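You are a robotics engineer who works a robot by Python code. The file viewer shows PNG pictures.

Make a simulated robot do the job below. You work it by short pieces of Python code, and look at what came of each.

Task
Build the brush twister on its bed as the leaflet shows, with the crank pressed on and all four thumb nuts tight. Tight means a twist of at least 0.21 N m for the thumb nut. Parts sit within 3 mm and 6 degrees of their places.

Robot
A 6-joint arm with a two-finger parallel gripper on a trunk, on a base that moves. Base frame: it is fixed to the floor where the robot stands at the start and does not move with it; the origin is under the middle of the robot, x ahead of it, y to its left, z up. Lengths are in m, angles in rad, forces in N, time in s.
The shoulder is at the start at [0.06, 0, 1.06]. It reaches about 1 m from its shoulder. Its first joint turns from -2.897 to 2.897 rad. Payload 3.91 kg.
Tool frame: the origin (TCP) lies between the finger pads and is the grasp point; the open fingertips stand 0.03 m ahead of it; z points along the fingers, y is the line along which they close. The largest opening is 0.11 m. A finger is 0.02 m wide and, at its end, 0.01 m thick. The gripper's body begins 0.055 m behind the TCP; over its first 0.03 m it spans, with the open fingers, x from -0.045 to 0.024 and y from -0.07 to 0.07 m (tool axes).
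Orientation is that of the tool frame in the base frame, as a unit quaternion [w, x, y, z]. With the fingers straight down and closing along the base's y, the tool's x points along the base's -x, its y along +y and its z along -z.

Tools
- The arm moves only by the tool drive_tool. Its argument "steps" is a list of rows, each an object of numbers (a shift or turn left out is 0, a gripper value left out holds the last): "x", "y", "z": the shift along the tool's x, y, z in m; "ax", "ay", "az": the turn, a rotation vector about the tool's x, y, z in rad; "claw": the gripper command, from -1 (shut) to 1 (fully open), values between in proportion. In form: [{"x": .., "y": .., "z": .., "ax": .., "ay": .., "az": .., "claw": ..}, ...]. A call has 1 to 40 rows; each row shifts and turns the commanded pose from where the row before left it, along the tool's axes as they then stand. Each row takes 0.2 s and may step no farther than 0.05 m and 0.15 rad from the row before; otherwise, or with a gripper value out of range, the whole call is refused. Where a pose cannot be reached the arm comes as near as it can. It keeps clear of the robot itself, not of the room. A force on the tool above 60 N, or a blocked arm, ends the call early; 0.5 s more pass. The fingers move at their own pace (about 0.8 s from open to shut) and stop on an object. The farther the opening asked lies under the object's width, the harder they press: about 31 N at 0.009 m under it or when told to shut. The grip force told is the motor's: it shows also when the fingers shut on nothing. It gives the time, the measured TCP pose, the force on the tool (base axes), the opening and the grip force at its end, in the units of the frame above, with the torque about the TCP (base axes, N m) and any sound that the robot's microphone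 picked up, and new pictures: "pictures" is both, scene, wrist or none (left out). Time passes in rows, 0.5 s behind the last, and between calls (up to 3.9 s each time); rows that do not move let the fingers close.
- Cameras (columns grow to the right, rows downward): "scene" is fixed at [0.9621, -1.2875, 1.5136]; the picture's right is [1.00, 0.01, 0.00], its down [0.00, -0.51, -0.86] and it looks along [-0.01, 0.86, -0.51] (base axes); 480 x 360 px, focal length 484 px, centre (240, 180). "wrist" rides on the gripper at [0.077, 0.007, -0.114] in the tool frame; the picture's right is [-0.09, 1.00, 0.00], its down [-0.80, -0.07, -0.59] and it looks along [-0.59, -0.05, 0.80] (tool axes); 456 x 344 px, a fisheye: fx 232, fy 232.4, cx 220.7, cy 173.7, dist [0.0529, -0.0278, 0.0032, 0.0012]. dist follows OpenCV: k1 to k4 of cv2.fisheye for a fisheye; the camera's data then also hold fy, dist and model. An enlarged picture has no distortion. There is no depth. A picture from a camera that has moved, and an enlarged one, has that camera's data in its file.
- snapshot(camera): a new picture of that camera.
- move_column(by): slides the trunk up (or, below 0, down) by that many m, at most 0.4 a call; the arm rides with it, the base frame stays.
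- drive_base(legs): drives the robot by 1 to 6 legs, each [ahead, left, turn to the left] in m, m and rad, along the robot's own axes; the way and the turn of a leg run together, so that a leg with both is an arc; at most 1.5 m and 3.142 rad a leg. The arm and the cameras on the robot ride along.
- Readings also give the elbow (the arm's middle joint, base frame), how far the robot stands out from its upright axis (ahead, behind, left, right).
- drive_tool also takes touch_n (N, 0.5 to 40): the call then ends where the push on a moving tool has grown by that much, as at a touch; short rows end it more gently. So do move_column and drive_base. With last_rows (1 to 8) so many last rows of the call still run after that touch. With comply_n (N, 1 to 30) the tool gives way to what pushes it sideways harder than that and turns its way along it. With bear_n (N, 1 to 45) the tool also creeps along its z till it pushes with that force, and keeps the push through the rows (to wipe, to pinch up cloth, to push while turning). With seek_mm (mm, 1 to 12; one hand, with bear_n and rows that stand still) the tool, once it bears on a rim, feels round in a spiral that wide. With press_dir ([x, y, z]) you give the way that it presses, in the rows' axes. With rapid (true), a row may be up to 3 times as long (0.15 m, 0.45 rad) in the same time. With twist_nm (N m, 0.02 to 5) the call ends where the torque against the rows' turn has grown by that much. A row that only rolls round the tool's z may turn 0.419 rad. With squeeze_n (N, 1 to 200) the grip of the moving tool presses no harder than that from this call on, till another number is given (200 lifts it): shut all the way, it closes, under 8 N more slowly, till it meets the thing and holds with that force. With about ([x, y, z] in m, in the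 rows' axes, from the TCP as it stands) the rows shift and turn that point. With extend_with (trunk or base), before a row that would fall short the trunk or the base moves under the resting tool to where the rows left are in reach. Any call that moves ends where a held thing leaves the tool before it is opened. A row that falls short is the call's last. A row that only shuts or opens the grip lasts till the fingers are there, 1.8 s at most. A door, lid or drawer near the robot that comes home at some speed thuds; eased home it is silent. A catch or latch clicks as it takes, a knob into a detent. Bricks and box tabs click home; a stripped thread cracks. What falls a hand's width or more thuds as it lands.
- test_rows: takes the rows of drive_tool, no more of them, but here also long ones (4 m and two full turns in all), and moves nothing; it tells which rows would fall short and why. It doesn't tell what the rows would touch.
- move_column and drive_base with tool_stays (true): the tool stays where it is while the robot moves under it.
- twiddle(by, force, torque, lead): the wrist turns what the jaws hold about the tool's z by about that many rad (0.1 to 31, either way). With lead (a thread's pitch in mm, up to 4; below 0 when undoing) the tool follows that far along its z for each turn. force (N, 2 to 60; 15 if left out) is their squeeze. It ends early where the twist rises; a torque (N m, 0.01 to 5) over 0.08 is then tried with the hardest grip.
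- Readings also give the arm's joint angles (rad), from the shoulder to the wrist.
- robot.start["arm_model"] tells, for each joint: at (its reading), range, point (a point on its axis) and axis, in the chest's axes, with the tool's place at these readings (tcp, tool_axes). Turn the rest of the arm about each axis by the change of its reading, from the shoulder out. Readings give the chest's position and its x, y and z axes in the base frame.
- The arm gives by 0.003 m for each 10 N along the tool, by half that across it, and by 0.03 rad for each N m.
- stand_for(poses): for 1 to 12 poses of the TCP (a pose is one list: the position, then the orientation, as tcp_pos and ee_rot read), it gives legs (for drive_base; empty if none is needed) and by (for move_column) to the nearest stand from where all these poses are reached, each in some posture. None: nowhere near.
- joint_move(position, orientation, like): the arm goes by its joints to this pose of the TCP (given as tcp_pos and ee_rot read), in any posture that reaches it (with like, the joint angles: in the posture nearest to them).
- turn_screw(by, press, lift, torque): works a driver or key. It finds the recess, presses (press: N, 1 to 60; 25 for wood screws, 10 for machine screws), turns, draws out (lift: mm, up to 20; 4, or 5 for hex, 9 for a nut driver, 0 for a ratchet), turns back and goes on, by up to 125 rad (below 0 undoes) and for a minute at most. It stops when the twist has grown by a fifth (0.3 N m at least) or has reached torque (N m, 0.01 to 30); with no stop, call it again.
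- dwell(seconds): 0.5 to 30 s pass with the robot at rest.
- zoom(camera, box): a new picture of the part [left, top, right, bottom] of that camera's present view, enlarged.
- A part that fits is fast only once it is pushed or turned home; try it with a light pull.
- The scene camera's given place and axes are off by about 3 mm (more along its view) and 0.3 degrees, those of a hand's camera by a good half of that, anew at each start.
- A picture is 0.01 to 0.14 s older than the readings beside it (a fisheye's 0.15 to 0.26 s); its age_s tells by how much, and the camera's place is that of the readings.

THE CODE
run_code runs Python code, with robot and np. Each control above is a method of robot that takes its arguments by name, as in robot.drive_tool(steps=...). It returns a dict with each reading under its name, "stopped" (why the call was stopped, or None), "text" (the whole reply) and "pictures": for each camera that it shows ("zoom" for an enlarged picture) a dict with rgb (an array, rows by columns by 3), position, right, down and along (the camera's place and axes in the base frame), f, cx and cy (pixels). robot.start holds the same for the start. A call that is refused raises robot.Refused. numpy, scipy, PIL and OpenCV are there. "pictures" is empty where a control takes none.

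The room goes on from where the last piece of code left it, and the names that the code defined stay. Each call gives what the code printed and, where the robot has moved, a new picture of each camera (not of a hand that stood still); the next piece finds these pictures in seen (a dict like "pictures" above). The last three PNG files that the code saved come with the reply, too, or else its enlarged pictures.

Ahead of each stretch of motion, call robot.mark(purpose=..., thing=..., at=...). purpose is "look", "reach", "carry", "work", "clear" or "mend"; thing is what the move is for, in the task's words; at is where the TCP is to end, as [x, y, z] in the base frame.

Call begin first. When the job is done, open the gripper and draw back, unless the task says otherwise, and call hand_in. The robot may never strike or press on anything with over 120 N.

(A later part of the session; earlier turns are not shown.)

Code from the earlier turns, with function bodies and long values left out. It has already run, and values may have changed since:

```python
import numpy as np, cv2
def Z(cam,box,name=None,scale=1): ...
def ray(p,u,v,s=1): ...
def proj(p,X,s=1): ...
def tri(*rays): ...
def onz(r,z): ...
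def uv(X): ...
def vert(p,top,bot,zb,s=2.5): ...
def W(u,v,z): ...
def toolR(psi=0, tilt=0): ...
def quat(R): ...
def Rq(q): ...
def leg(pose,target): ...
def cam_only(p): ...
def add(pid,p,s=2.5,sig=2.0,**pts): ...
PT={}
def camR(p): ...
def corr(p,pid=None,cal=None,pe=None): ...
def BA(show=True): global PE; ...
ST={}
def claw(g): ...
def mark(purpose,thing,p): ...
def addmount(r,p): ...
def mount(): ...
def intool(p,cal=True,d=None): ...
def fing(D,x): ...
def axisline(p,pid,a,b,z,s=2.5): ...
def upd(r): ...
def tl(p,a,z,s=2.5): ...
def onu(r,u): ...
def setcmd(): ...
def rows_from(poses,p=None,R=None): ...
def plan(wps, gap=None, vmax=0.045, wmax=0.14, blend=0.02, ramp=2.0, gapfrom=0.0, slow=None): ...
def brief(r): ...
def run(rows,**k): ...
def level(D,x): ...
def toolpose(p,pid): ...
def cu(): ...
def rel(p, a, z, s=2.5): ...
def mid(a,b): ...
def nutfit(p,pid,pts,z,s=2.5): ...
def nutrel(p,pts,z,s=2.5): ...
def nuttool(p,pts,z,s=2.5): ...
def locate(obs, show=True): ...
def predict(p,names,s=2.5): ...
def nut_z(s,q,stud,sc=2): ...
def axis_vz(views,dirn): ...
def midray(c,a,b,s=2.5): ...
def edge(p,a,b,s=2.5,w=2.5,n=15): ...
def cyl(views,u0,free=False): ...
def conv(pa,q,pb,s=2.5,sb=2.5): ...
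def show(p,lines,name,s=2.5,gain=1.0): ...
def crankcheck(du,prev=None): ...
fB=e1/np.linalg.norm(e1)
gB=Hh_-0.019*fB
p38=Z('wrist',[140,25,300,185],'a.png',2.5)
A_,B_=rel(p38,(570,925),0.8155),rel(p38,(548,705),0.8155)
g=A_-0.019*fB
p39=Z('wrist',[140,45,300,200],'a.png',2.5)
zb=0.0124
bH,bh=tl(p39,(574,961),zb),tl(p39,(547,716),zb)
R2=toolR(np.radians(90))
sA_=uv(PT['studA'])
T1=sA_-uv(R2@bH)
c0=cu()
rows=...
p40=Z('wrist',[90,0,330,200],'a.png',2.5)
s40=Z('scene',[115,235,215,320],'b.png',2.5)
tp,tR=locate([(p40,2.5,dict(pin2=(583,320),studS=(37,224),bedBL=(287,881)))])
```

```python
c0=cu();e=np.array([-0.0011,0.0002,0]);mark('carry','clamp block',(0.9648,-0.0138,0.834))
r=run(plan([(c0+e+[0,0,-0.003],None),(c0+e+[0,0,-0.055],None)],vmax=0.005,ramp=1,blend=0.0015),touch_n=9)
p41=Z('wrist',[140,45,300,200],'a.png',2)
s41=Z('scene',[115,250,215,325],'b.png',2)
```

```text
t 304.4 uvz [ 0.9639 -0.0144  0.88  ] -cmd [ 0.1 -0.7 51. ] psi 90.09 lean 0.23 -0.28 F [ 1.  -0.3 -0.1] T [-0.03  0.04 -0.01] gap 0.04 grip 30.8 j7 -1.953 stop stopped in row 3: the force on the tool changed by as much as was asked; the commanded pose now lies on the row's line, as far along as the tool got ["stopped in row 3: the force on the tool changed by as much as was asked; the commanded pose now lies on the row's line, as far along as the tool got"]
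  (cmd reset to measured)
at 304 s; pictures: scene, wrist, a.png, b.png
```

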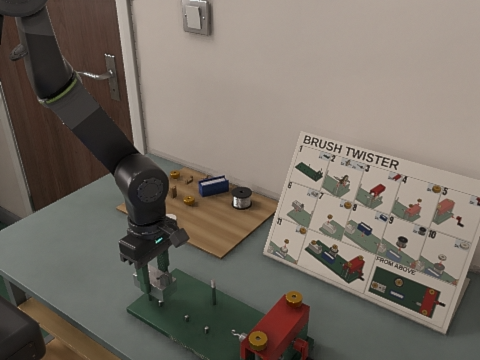

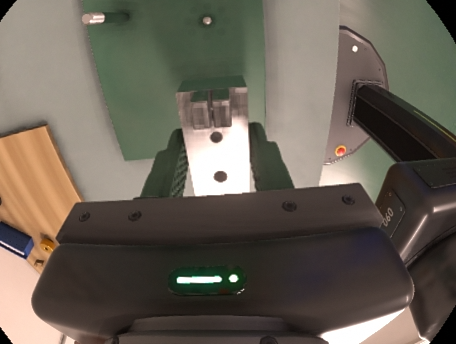

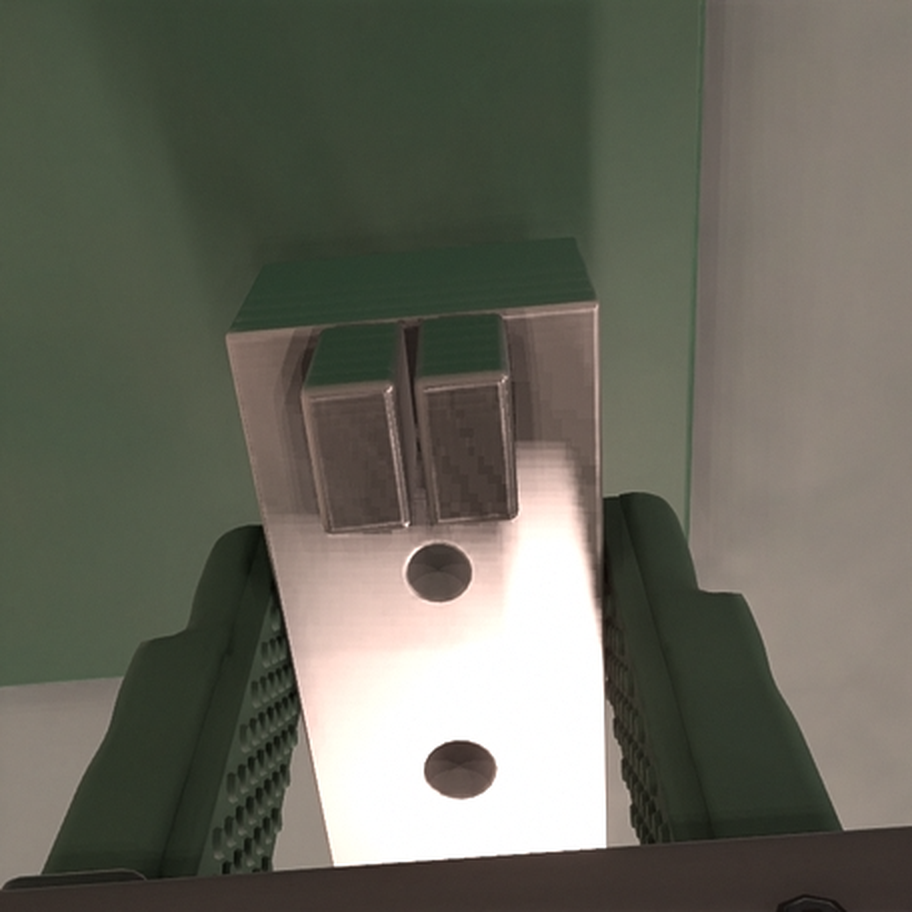

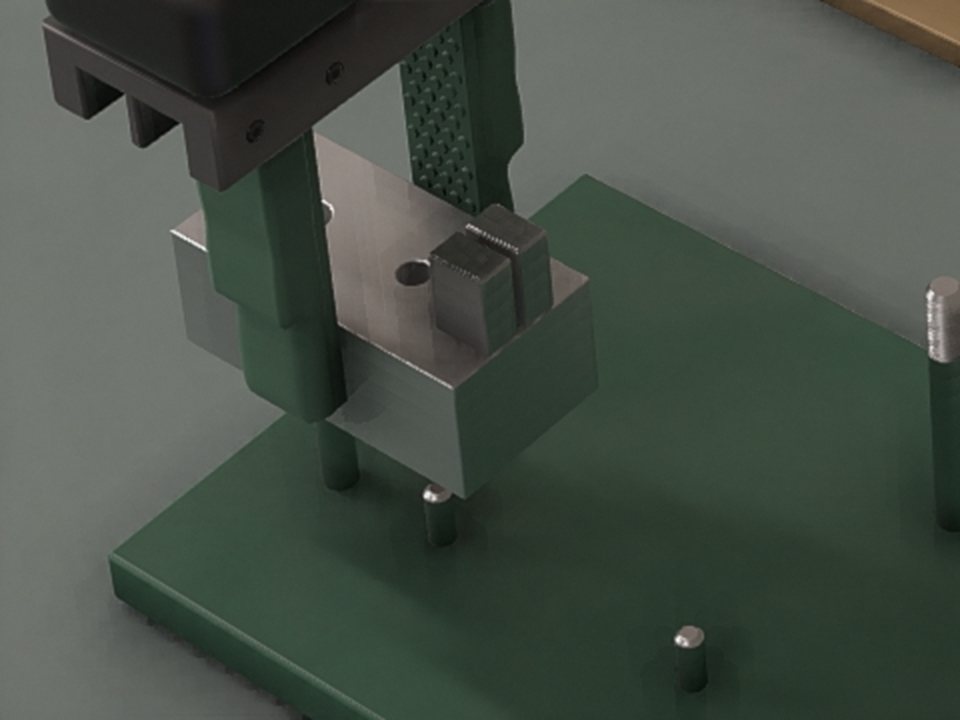

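```python
p41a=Z('wrist',[70,0,140,45],'a.png',2);print(predict(p41a,['studS'],2))
p41b=Z('wrist',[185,0,235,45],'b.png',2);print(predict(p41b,['pin2'],2))
p41c=Z('wrist',[105,135,155,185],'c.png',2);print(predict(p41c,['bedBL'],2))
```

```text
{'studS': [276.0, 362.0]}
{'pin2': [419.0, 390.0]}
{'bedBL': [384.0, 457.0]}
at 304 s; pictures: a.png, b.png, c.png
```

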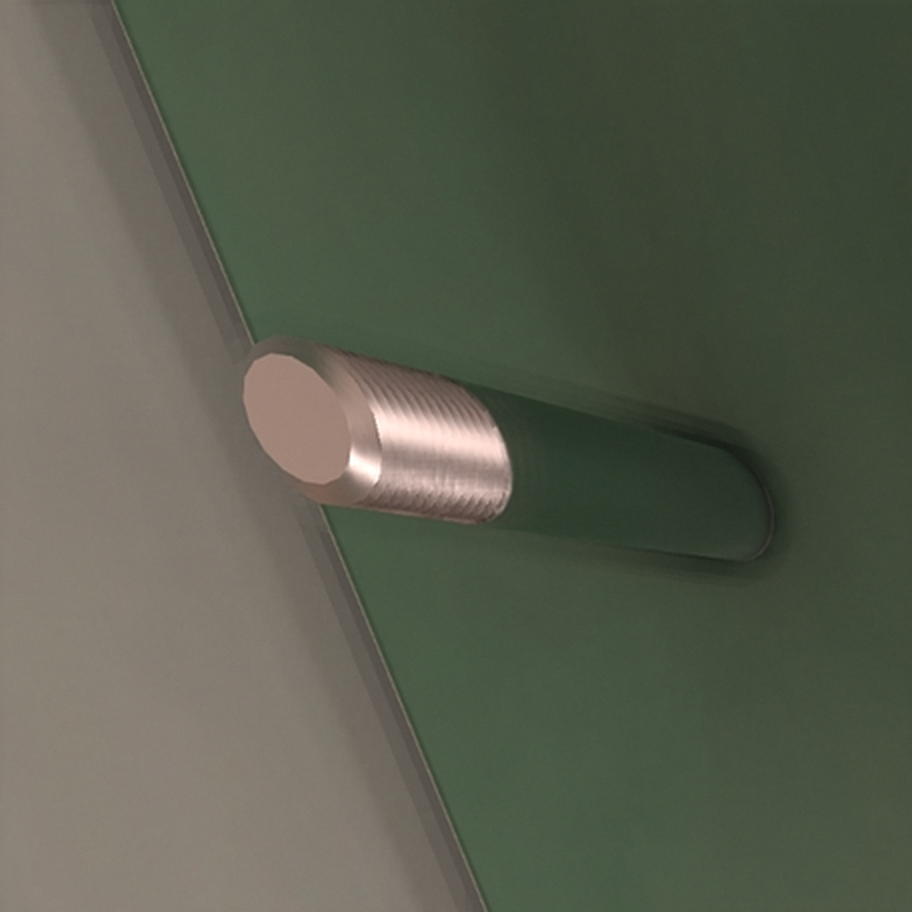

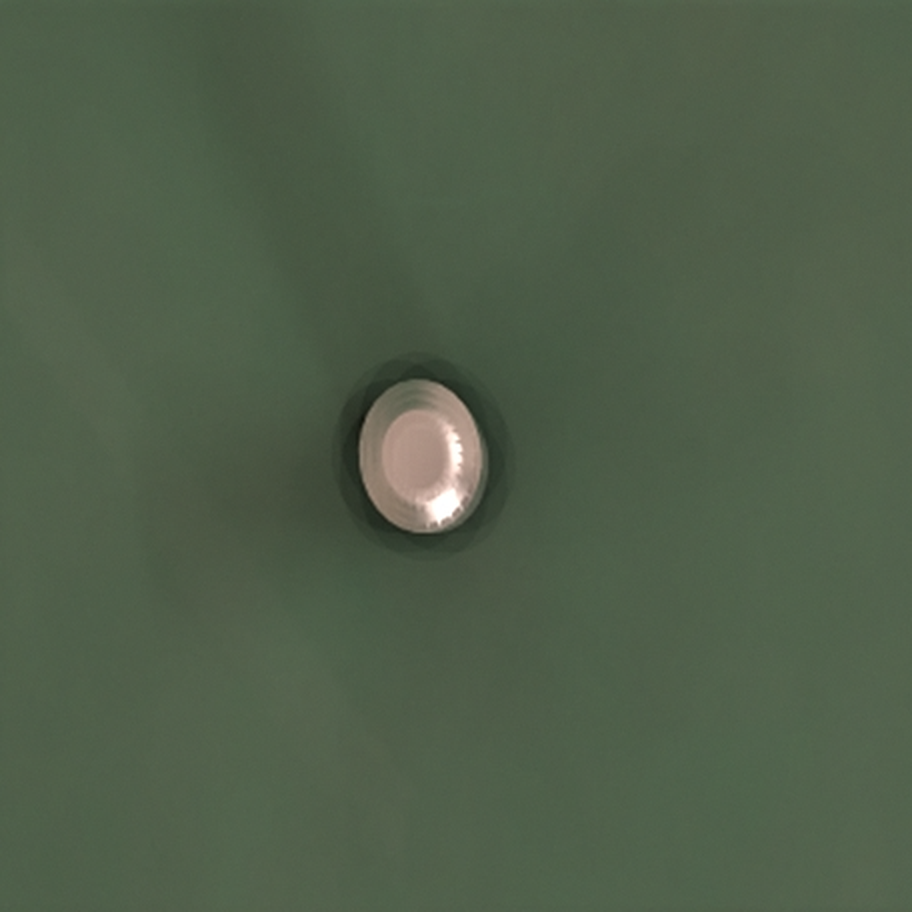

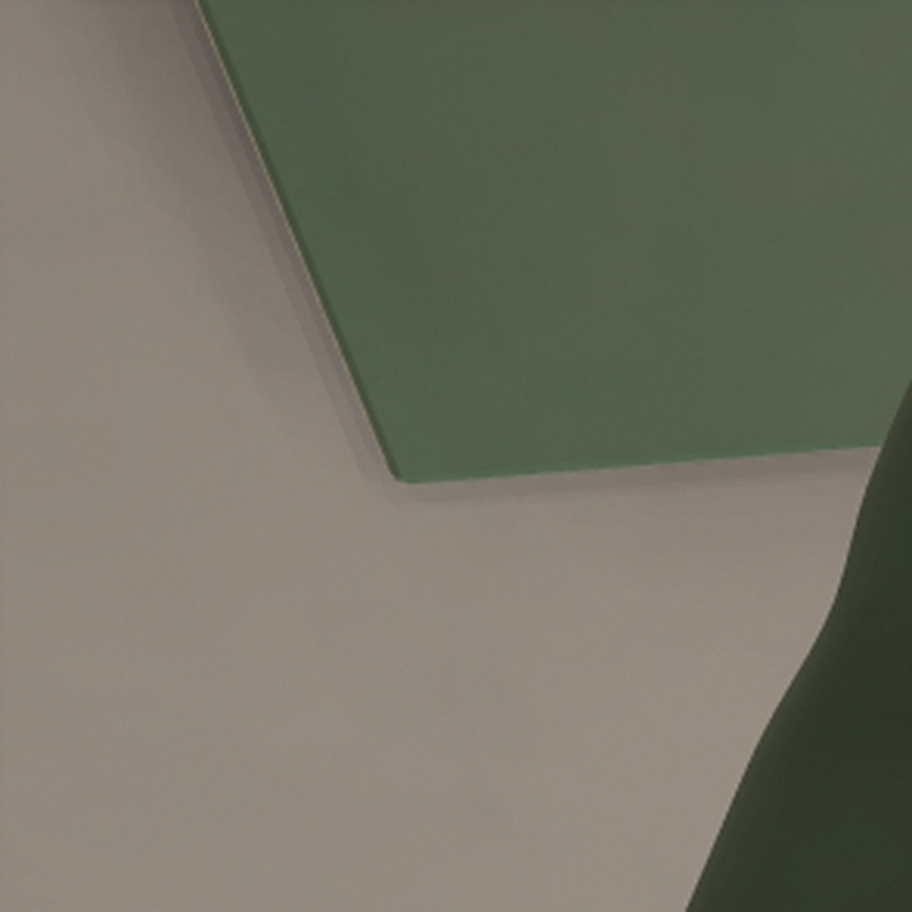

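```python
tp,tR=locate([(p41a,2,dict(studS=(297,418))),(p41b,2,dict(pin2=(419,455))),(p41c,2,dict(bedBL=(398,482)))])
dH=uv(PT['studA'])-uv(tp+tR@(bH+[0,0,0.029]));print('H',dH*1e3,'h',(uv(PT['pin1'])-uv(tp+tR@(bh+[0,0,0.029])))*1e3)
for nm,x in [('h',bh),('corner',np.array([0.039,0.0198,zb])),('corner2',np.array([0.0392,-0.0196,zb]))]: print(nm,proj(corr(s41),tp+tR@x,2))
print(tl(p41,(461,769),zb,2),tl(p41,(439,572),zb,2))
```

```text
located [ 0.9663 -0.0146  0.8804] corr mm [ 2.4  -0.26  0.47] res [ 0.7  0.1  0.3 -0.9 -1.3  0.5]
H [-1.5868  1.0009 -0.6601] h [ -1.5383   0.9891 -32.0294]
h [413.622  272.9786]
corner [451.6882 387.8969]
corner2 [587.4655 277.8517]
[-0.0205  0.      0.0124] [ 0.0095 -0.      0.0124]
at 304 s; pictures: none, as the robot has not moved
```

```python
c0=cu();e=np.array([-0.0016,0.001,0]);mark('carry','clamp block',(0.9648,-0.0138,0.834))
r=run(plan([(c0+e+[0,0,0.0006],None,0.0015),(c0+e+[0,0,-0.05],None)],vmax=0.005,ramp=1,blend=0.0005),touch_n=12)
p42=Z('wrist',[140,45,300,200],'a.png',2)
s42=Z('scene',[115,250,215,325],'b.png',2)
```

```text
t 306.6 uvz [ 0.9627 -0.0135  0.8632] -cmd [ 0.4 -0.2 33.2] psi 90.12 lean 0.20 -0.32 F [ 1.2 -1.6 -1.5] T [-0.01 -0.02  0.02] gap 0.04 grip 31.3 j7 -1.941 stop stopped in row 8: the force on the tool changed by as much as was asked; the commanded pose now lies on the row's line, as far along as the tool got ["stopped in row 8: the force on the tool changed by as much as was asked; the commanded pose now lies on the row's line, as far along as the tool got"]
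  (cmd reset to measured)
at 307 s; pictures: scene, wrist, a.png, b.png
```

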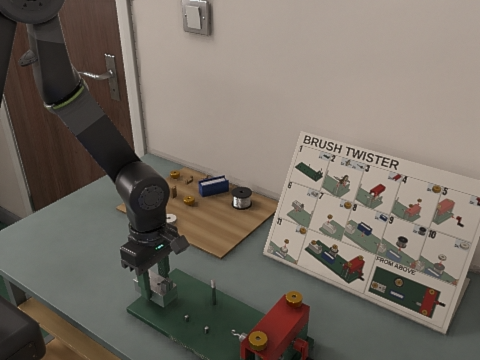

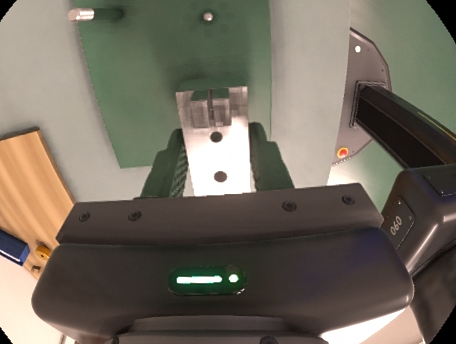

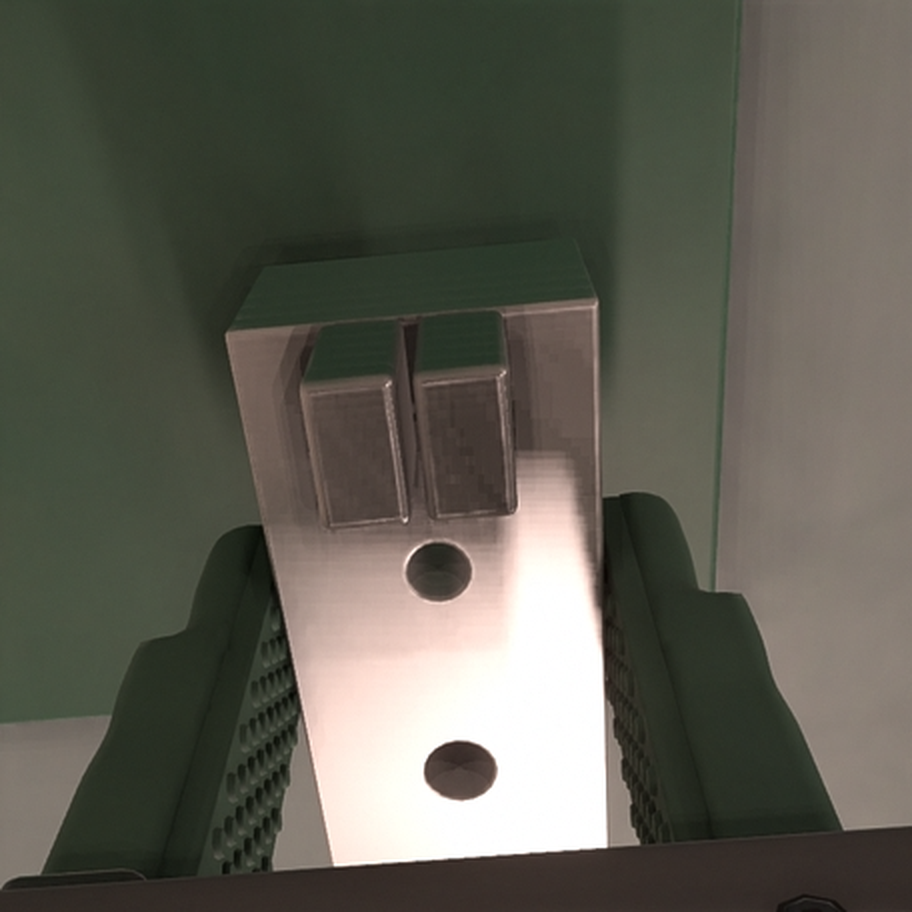

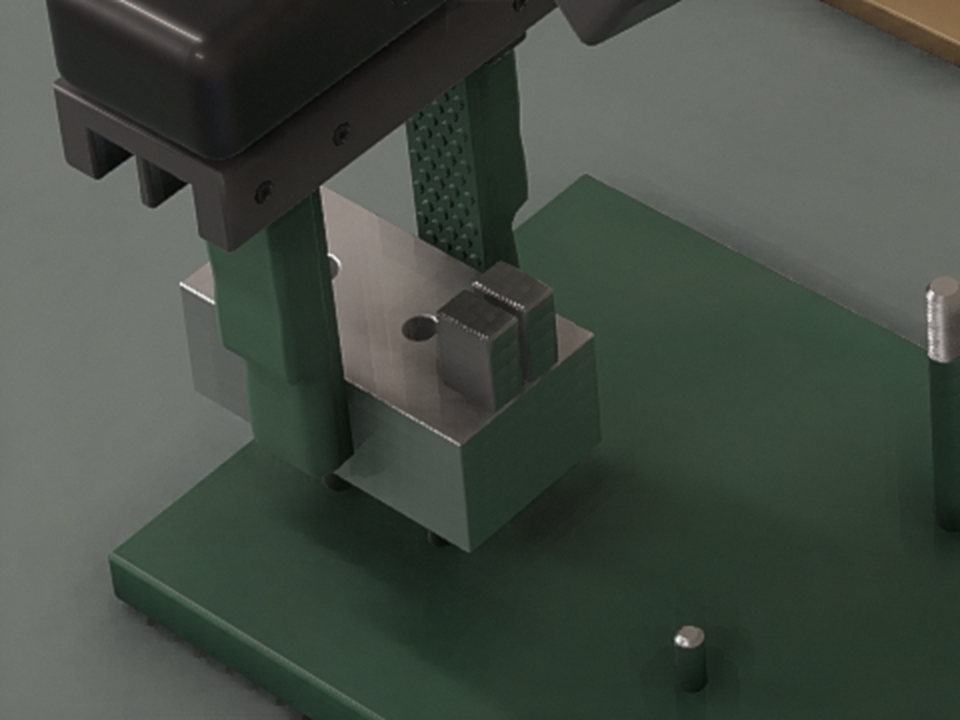

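```python
p42a=Z('wrist',[55,0,125,45],'a.png',2);print(predict(p42a,['studS'],2))
p42b=Z('wrist',[185,0,235,45],'b.png',2);print(predict(p42b,['pin2'],2))
p42c=Z('wrist',[100,140,150,190],'c.png',1);print(predict(p42c,['bedBL'],1))
```

```text
{'studS': [285.0, 345.0]}
{'pin2': [417.0, 338.0]}
{'bedBL': [192.0, 250.0]}
at 307 s; pictures: a.png, b.png, c.png
```

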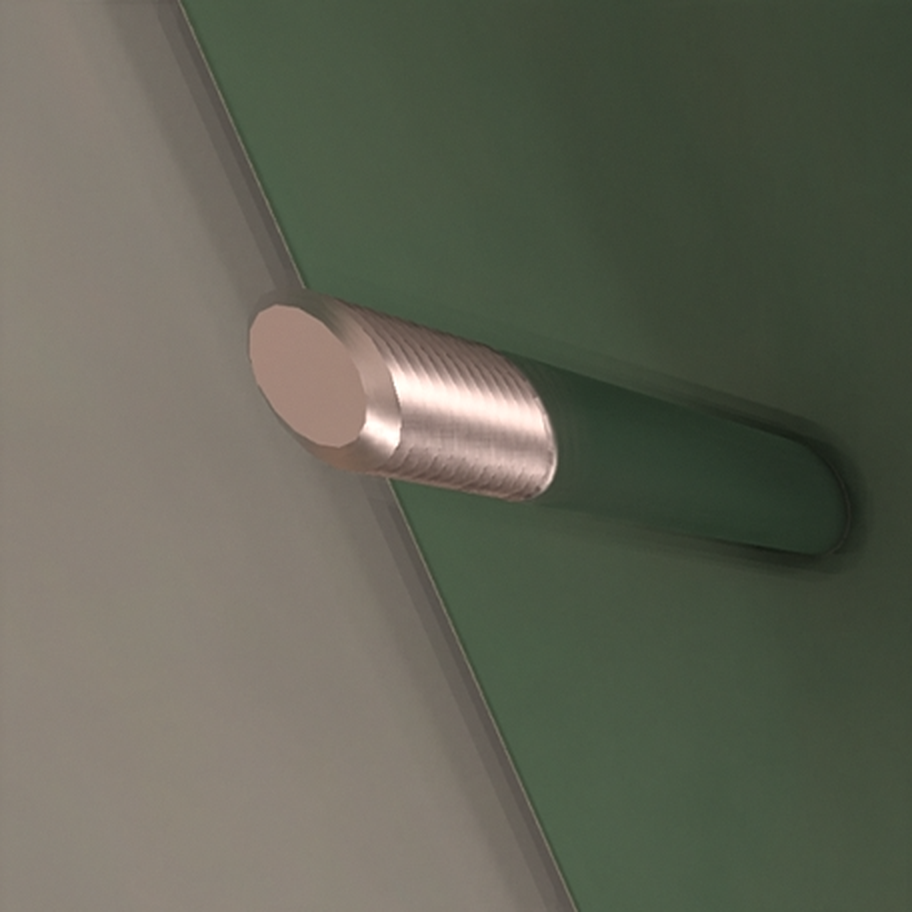

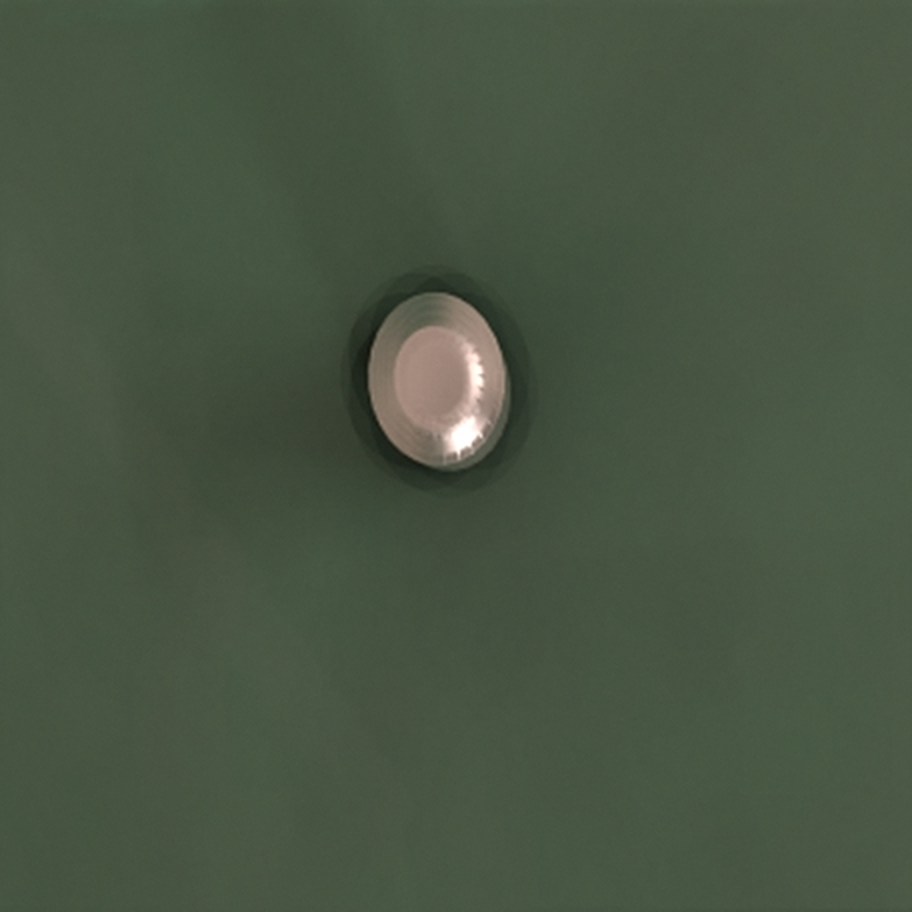

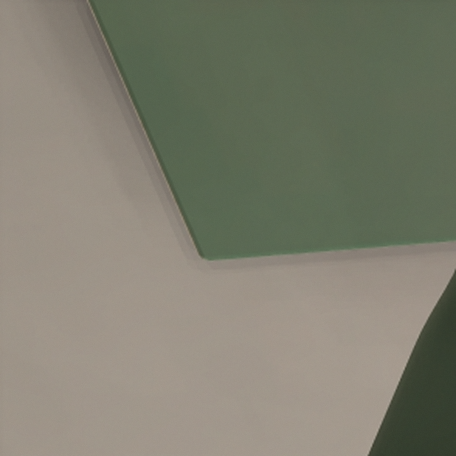

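```python
tp,tR=locate([(p42a,2,dict(studS=(308,375))),(p42b,2,dict(pin2=(433,378))),(p42c,1,dict(bedBL=(202,259)))])
dH=uv(PT['studA'])-uv(tp+tR@(bH+[0,0,0.029]));print('H',dH*1e3,'h',(uv(PT['pin1'])-uv(tp+tR@(bh+[0,0,0.029])))*1e3)
for nm,x in [('h',bh),('corner',np.array([0.039,0.0198,zb])),('cornerb',np.array([0.039,0.0198,zb+0.029])),('corner2',np.array([0.0392,-0.0196,zb]))]: print(nm,proj(corr(s42),tp+tR@x,2))
print(tl(p42,(461,770),zb,2),tl(p42,(439,571),zb,2))
```

```text
located [ 0.9641 -0.013   0.8631] corr mm [ 1.35  0.53 -0.03] res [ 0.1  0.7  0.1 -0.8 -1.2 -0.1]
H [ 0.6394 -0.5572 16.6414] h [  0.6878  -0.6041 -14.7189]
h [418.7628 328.1581]
corner [456.74   443.3389]
cornerb [468.5705 549.9277]
corner2 [590.6484 333.0222]
[-0.0206 -0.      0.0124] [ 0.0096 -0.      0.0124]
at 307 s; pictures: none, as the robot has not moved
```

```python
c0=cu();e=np.array([0.001,-0.0009,0])
r=run(plan([(c0+e+[0,0,0.0003],None,0.0015),(c0+e+[0,0,-0.033],None)],vmax=0.005,ramp=1,blend=0.0005),touch_n=12)
p43=Z('wrist',[140,45,300,200],'a.png',2)
s43=Z('scene',[115,250,215,325],'b.png',2)
```

```text
t 309.1 uvz [ 0.9636 -0.0139  0.8343] -cmd [-0.1  0.5  4.2] psi 90.06 lean 0.39 -0.15 F [ 0.6 -1.  -0.4] T [ 0.03 -0.05  0.01] gap 0.04 grip 30.8 j7 -1.937 stop stopped in row 9: the force on the tool changed by as much as was asked; the commanded pose now lies on the row's line, as far along as the tool got ["stopped in row 9: the force on the tool changed by as much as was asked; the commanded pose now lies on the row's line, as far along as the tool got"]
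  (cmd reset to measured)
at 309 s; pictures: scene, wrist, a.png, b.png
```

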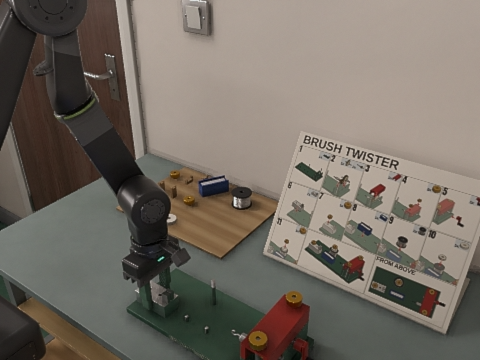

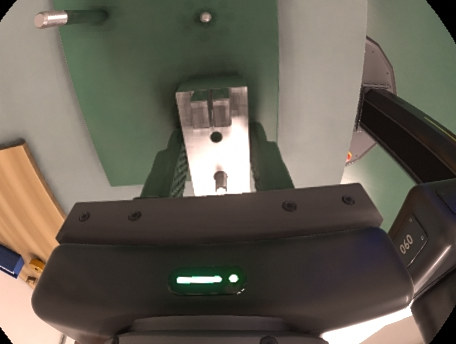

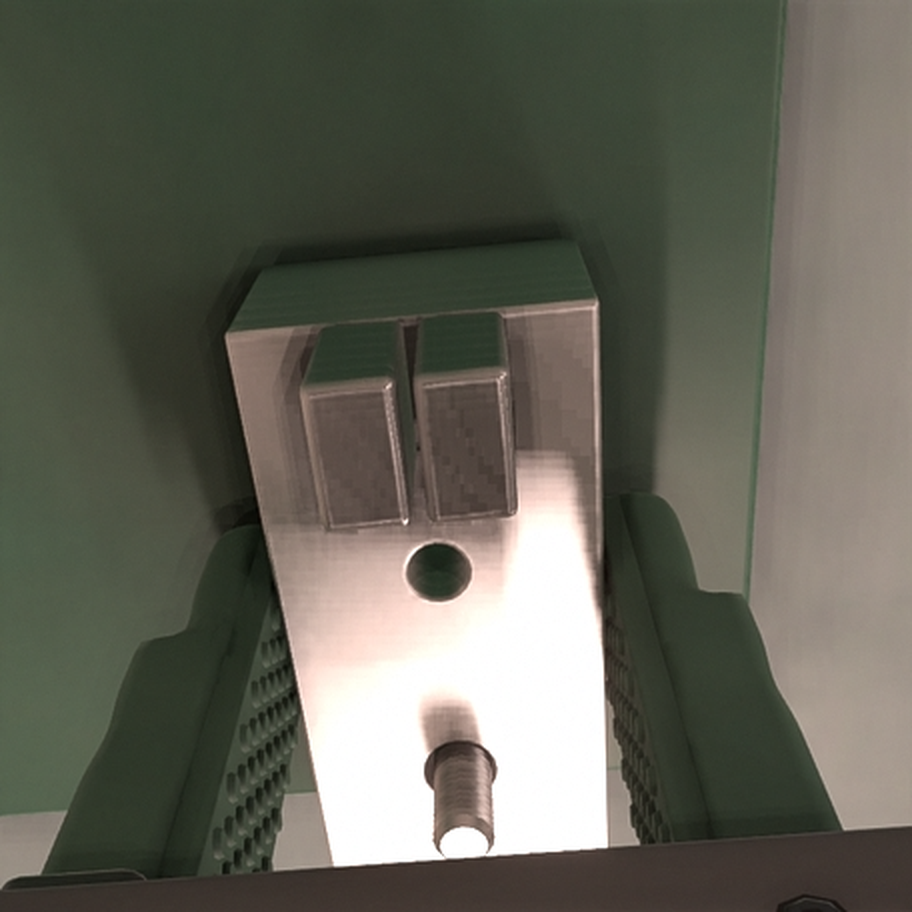

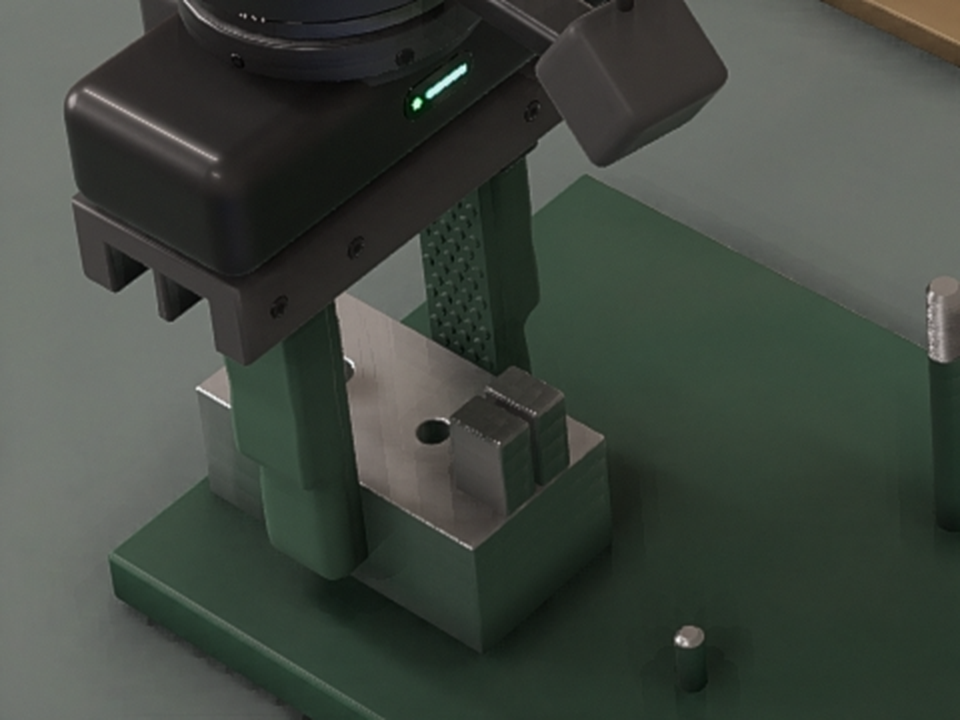

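```python
c0=cu();mark('clear','clamp block',(c0[0],c0[1],0.89))
r=run([{'claw':claw(0.054)}])
n=uv(PT['nut2']);Rn=toolR(np.radians(20.9))
mark('reach','thumb nut',(n[0],n[1],0.846))
rows=plan([((c0[0],c0[1],0.885),None,0.03),((0.93,0.05,0.90),toolR(np.radians(78))),((0.785,0.28,0.89),Rn),((n[0],n[1],0.875),Rn,0.03),((n[0],n[1],0.846),Rn,0.02)],gap=0.043,gapfrom=0.35)
r=run(rows)
p44=Z('wrist',[170,80,270,170],'a.png',2.5)
s44=Z('scene',[115,262,195,322],'b.png',2.5)
```

```text
t 309.9 uvz [ 0.9639 -0.0144  0.835 ] -cmd [ 0.3 -0.4  0.7] psi 90.07 lean 0.17 0.20 F [0.3 0.3 0.2] T [ 0.   -0.04  0.  ] gap 0.0539 grip 0.1 j7 -1.96 stop None ['mean force: [-0.23, 0.06, 0.1]']
t 314.0 uvz [0.7662 0.3142 0.8478] -cmd [ 0.8 -0.3  1.8] psi 21.01 lean -0.21 -0.03 F [0.6 0.9 0.1] T [-0.    0.02 -0.01] gap 0.0428 grip 0.1 j7 -0.272 stop None []
at 314 s; pictures: scene, wrist, a.png, b.png
```

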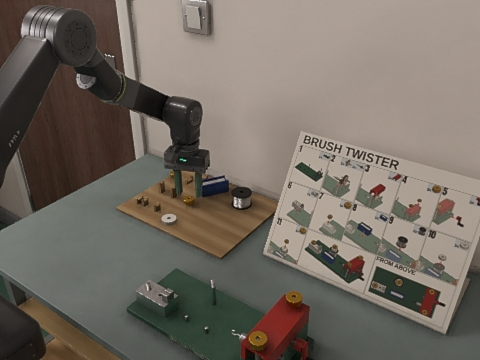

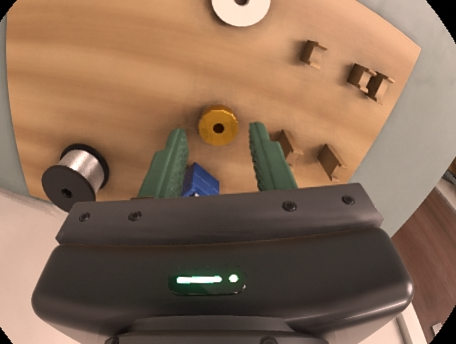

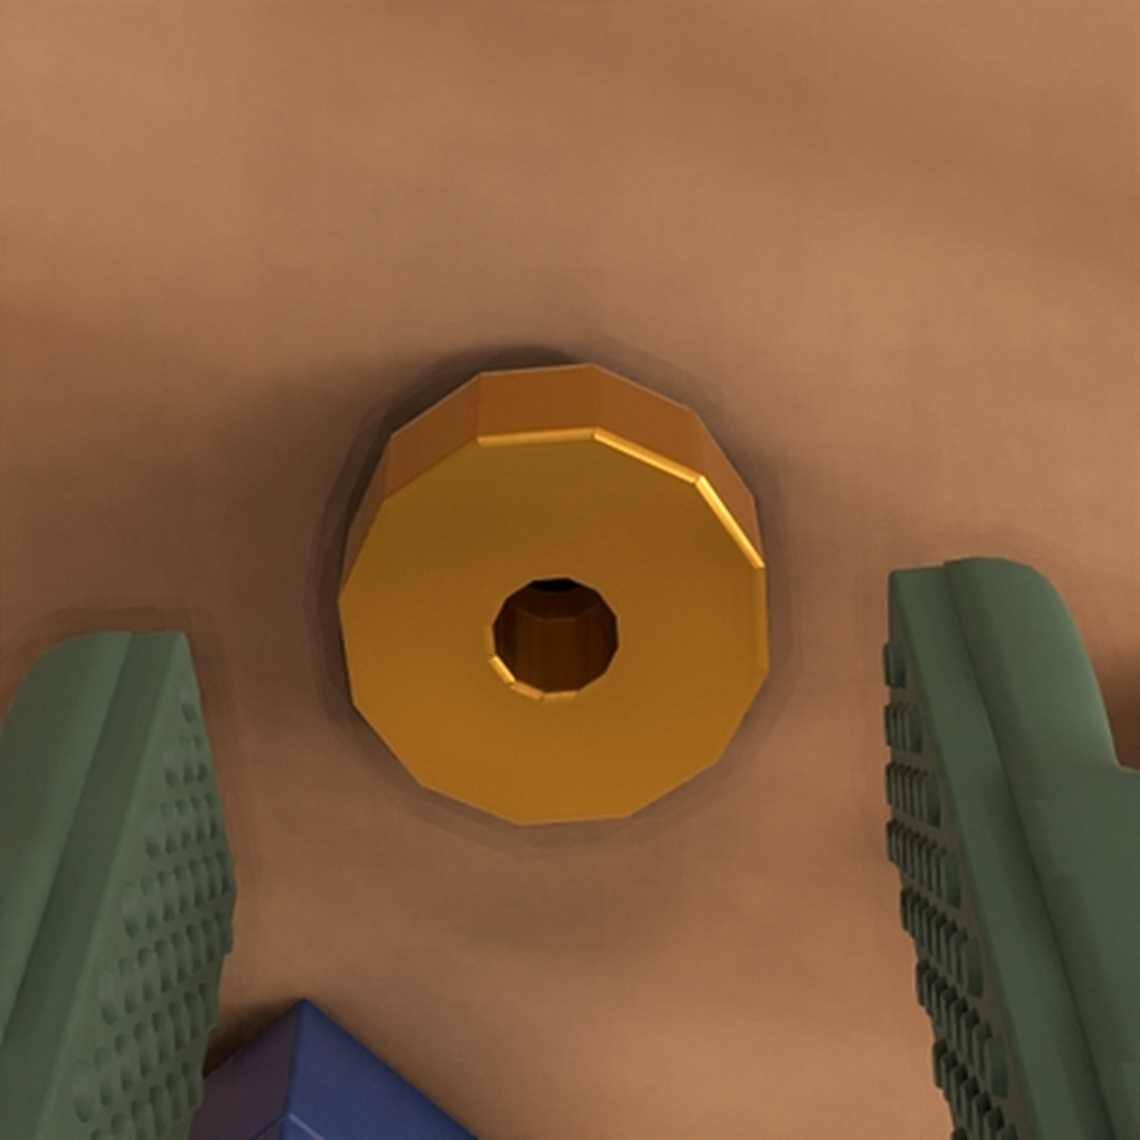

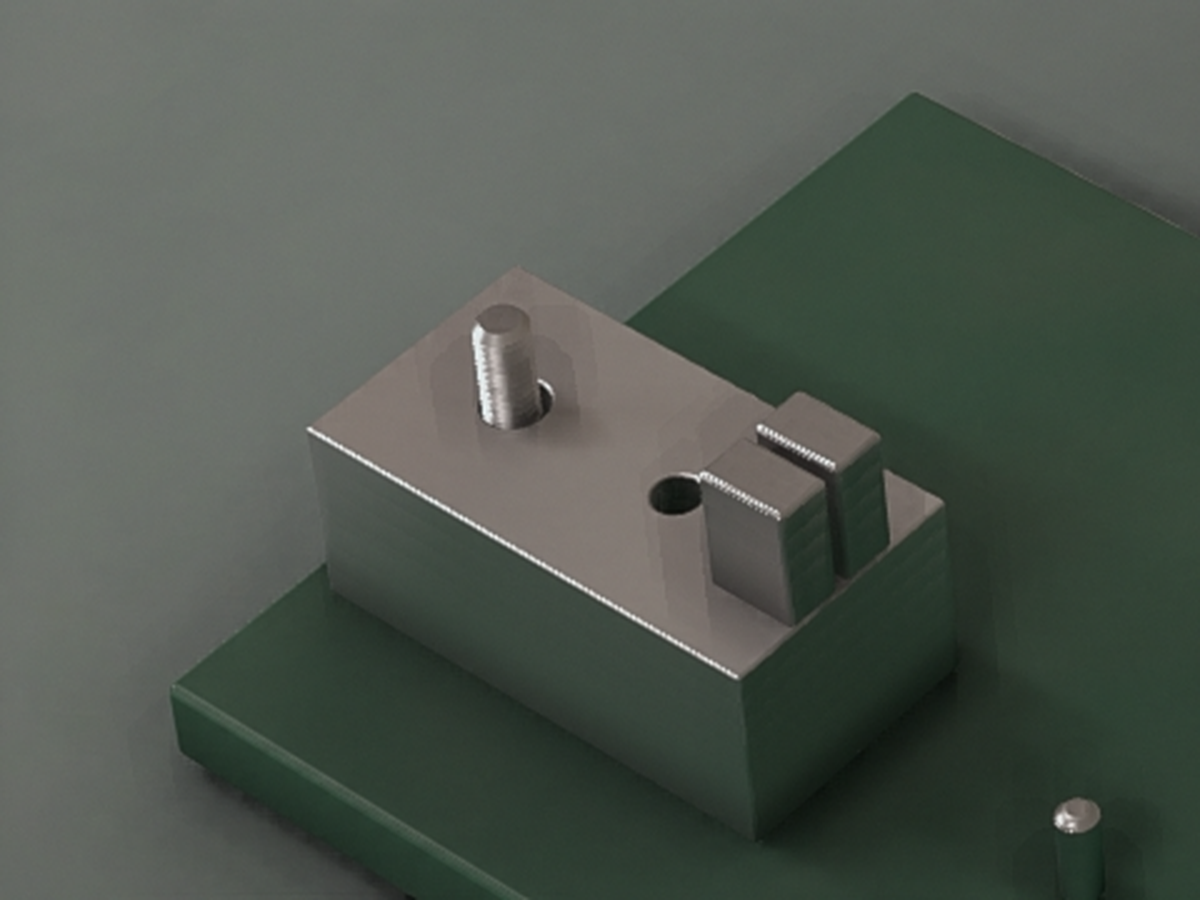

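```python
f,fl=nutrel(p44,[(478,438),(596,429),(700,478),(766,568),(769,673),(719,764),(629,817),(522,825),(423,785),(354,704),(339,597),(385,501)],0.8041);print(f,fl)
assert np.abs(f[:2]).max()<0.003
c0=cu();mark('reach','thumb nut',(n[0],n[1],0.8235))
r=run(plan([(c0+[f[0]*0.7,f[1]*0.8,0.8237-(ST['p'][2]-0.0005)],None)],vmax=0.014,ramp=1)+[{},{'claw':-1}])
p45=Z('wrist',[170,90,270,180],'a.png',2.5)
assert 0.027<r['finger_gap']<0.030
c0=cu();sA_=uv(PT['studA'])
mark('carry','thumb nut',(sA_[0],sA_[1],0.881))
rows=plan([((c0[0],c0[1],0.865),None,0.025),((0.79,0.27,0.90),None),((sA_[0]-0.012,sA_[1]+0.02,0.908),None),((sA_[0]-0.001,sA_[1],0.90),None,0.02),((sA_[0]-0.001,sA_[1],0.8815),None,0.013)])
r=run(rows)
p46=Z('wrist',[110,40,300,200],'b.png',2.5);print(predict(p46,['bedFL','bedBL','pin2']))
p46b=Z('wrist',[0,20,130,170],'c.png',2.5);print(predict(p46b,['studS','pin2','pin3']))
```

```text
[-0.0004 -0.0006  0.0149] -9.48163404483649
t 316.2 uvz [0.7656 0.3145 0.8239] -cmd [0.5 0.5 1.5] psi 20.99 lean -0.56 0.18 F [0.9 0.1 0. ] T [0.   0.03 0.01] gap 0.0282 grip 30.9 j7 -0.278 stop None ['mean force: [-0.01, -0.17, 0.29]']
t 319.4 uvz [ 0.9442 -0.0148  0.8824] -cmd [ 0.8 -1.1  0.9] psi 20.97 lean -0.39 -0.03 F [ 0.2 -1.1 -0.2] T [0.   0.01 0.03] gap 0.0282 grip 31.2 j7 -0.717 stop None []
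{'bedFL': [877.0, 349.0], 'bedBL': [640.0, 1021.0], 'pin2': [25.0, 431.0]}
{'studS': [744.0, 1170.0], 'pin2': [853.0, 933.0], 'pin3': [687.0, 888.0]}
at 319 s; pictures: scene, wrist, a.png, b.png, c.png
```

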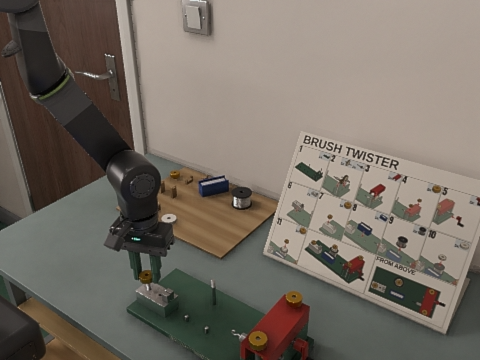

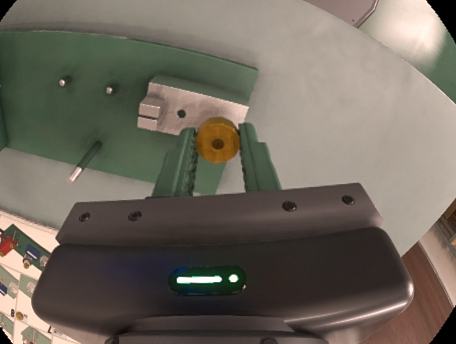

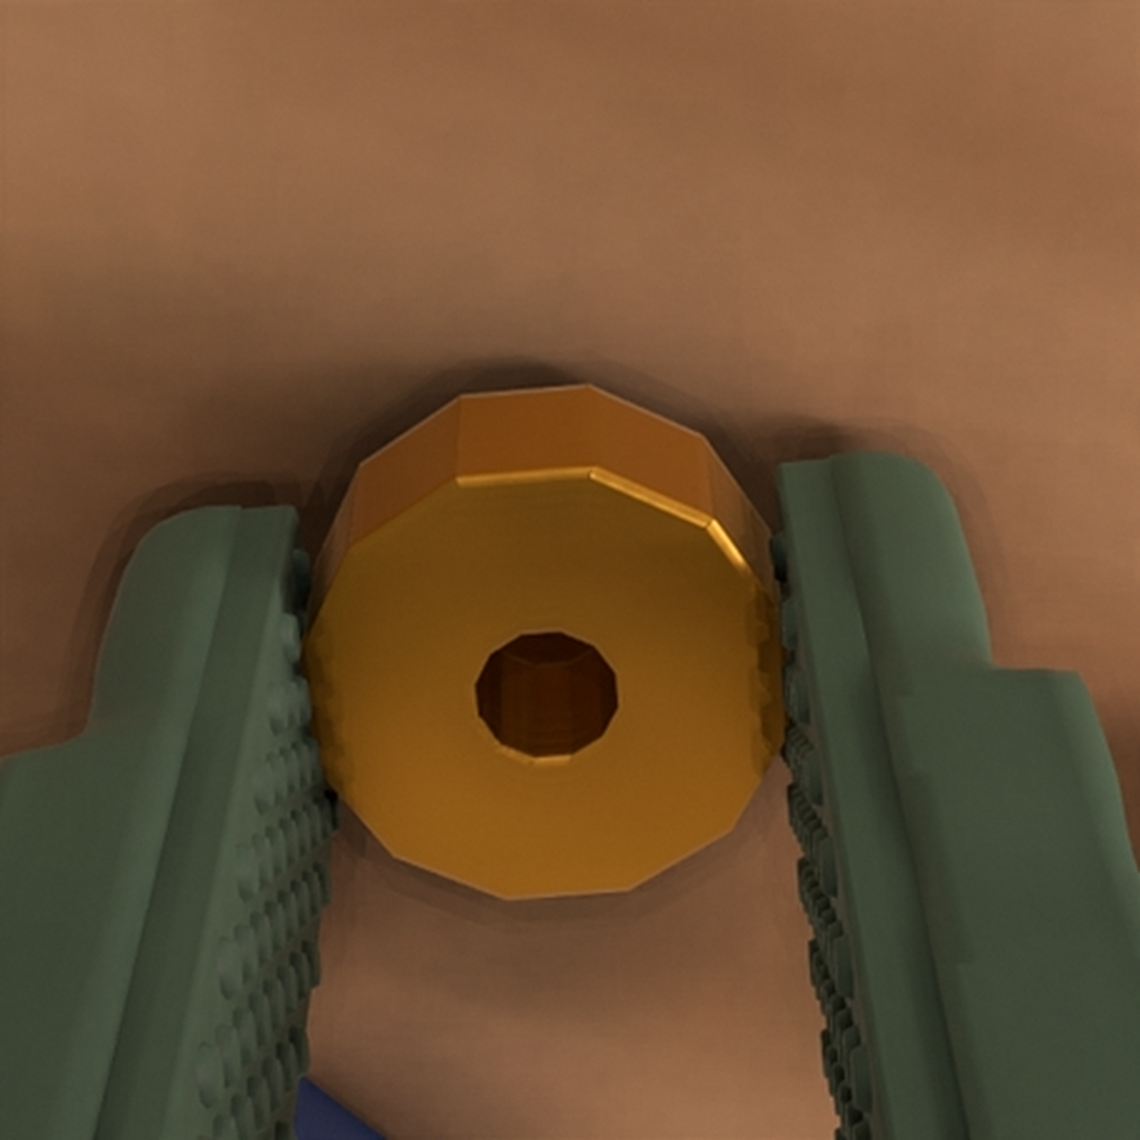

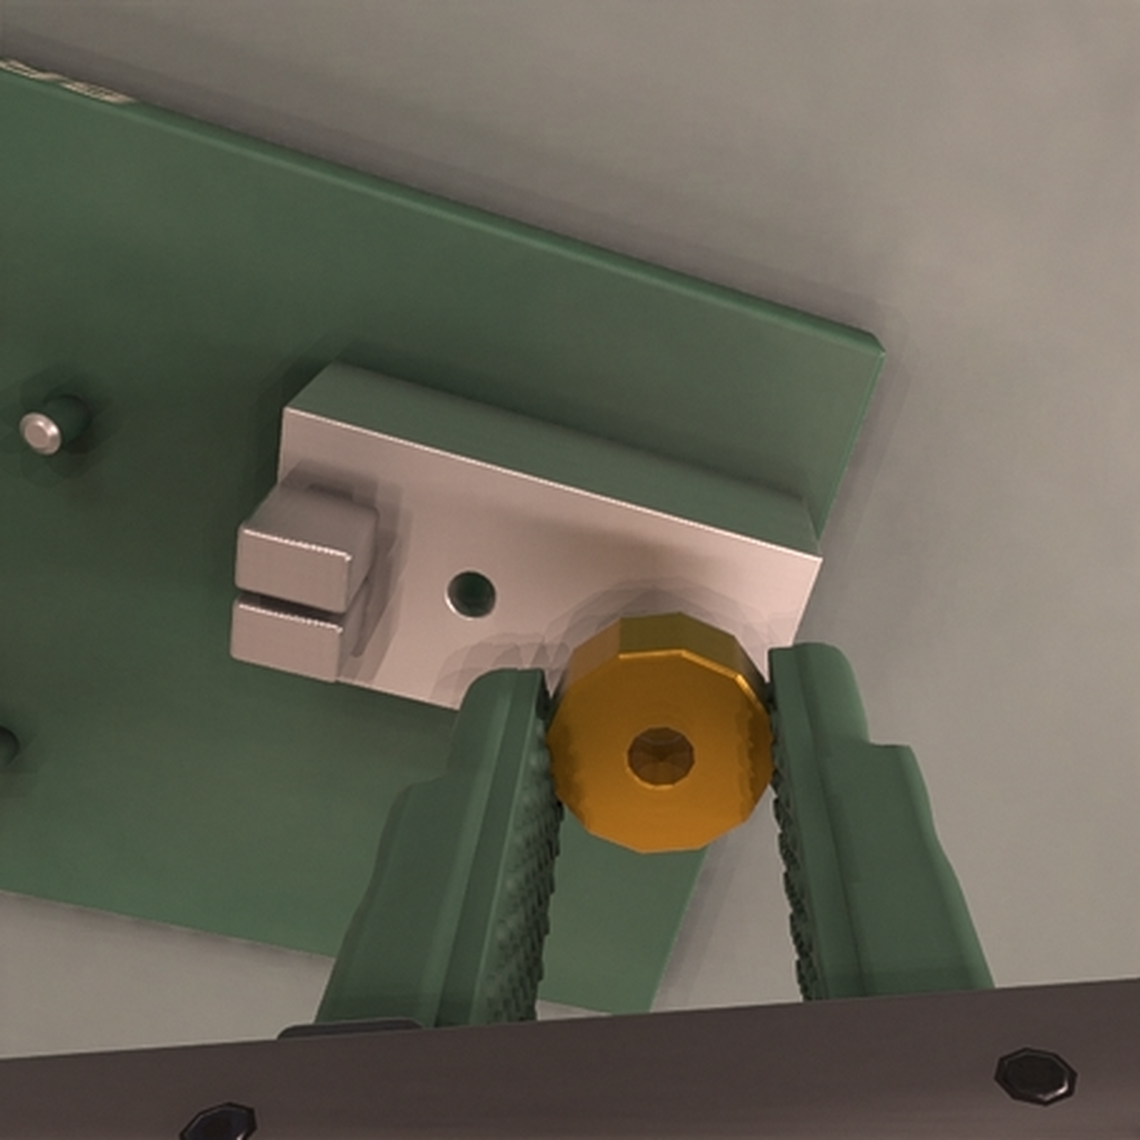

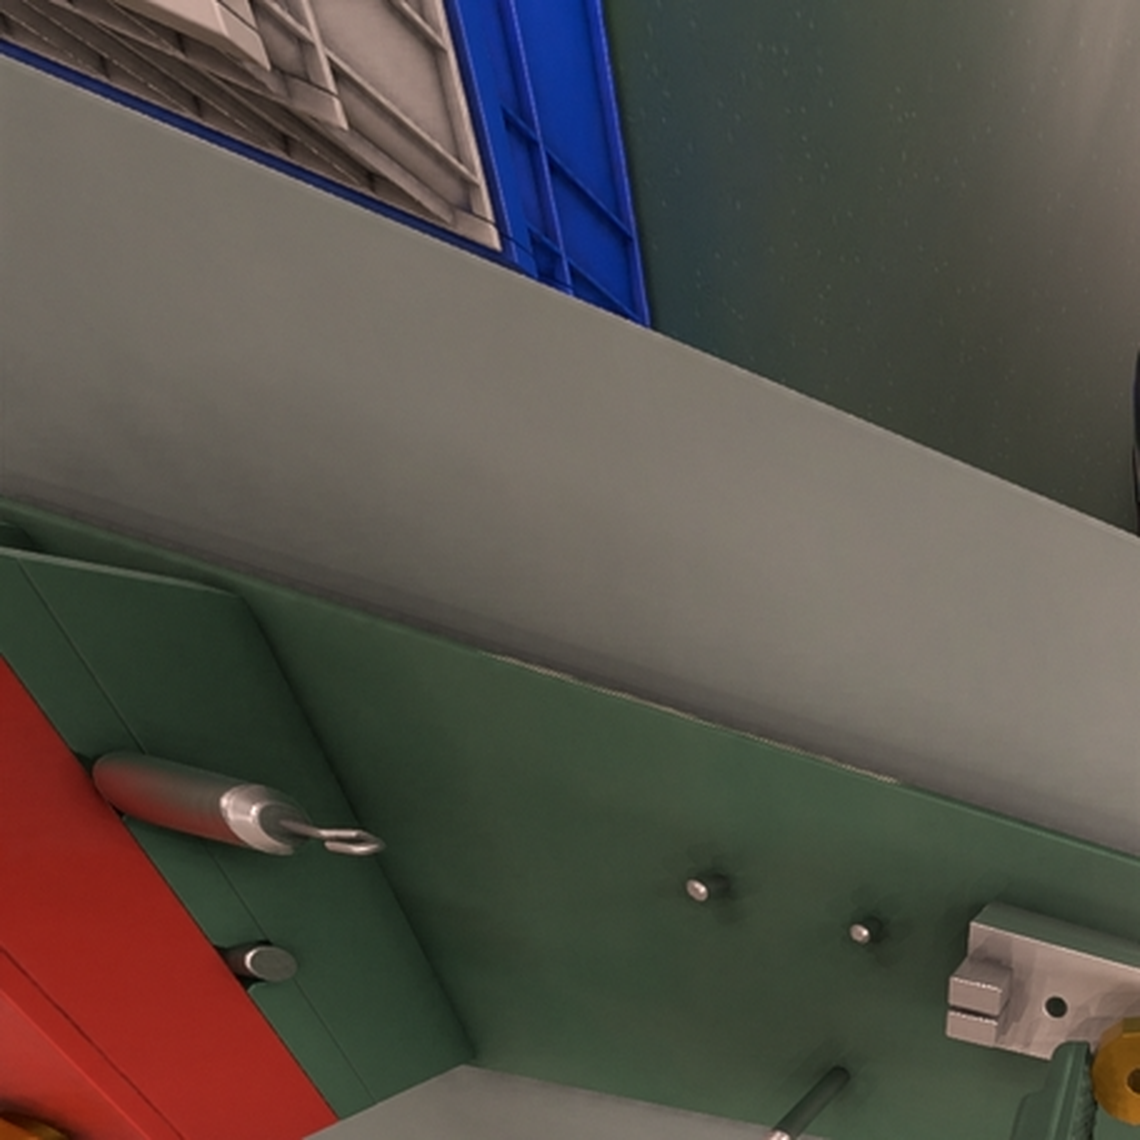

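```python
p46c=Z('wrist',[50,70,130,190],'a.png',2.5);print(predict(p46c,['studS','pin2','pin3']))
s46=Z('scene',[125,262,175,300],'b.png',2)
nt=nuttool(p45,[(456,478),(594,467),(712,521),(731,831),(632,890),(509,899),(394,856),(348,549)],0.0187);print(nt)
```

```text
{'studS': [444.0, 1064.0], 'pin2': [792.0, 302.0], 'pin3': [260.0, 159.0]}
[ 0.001  -0.0001  0.0148]
at 319 s; pictures: a.png, b.png
```

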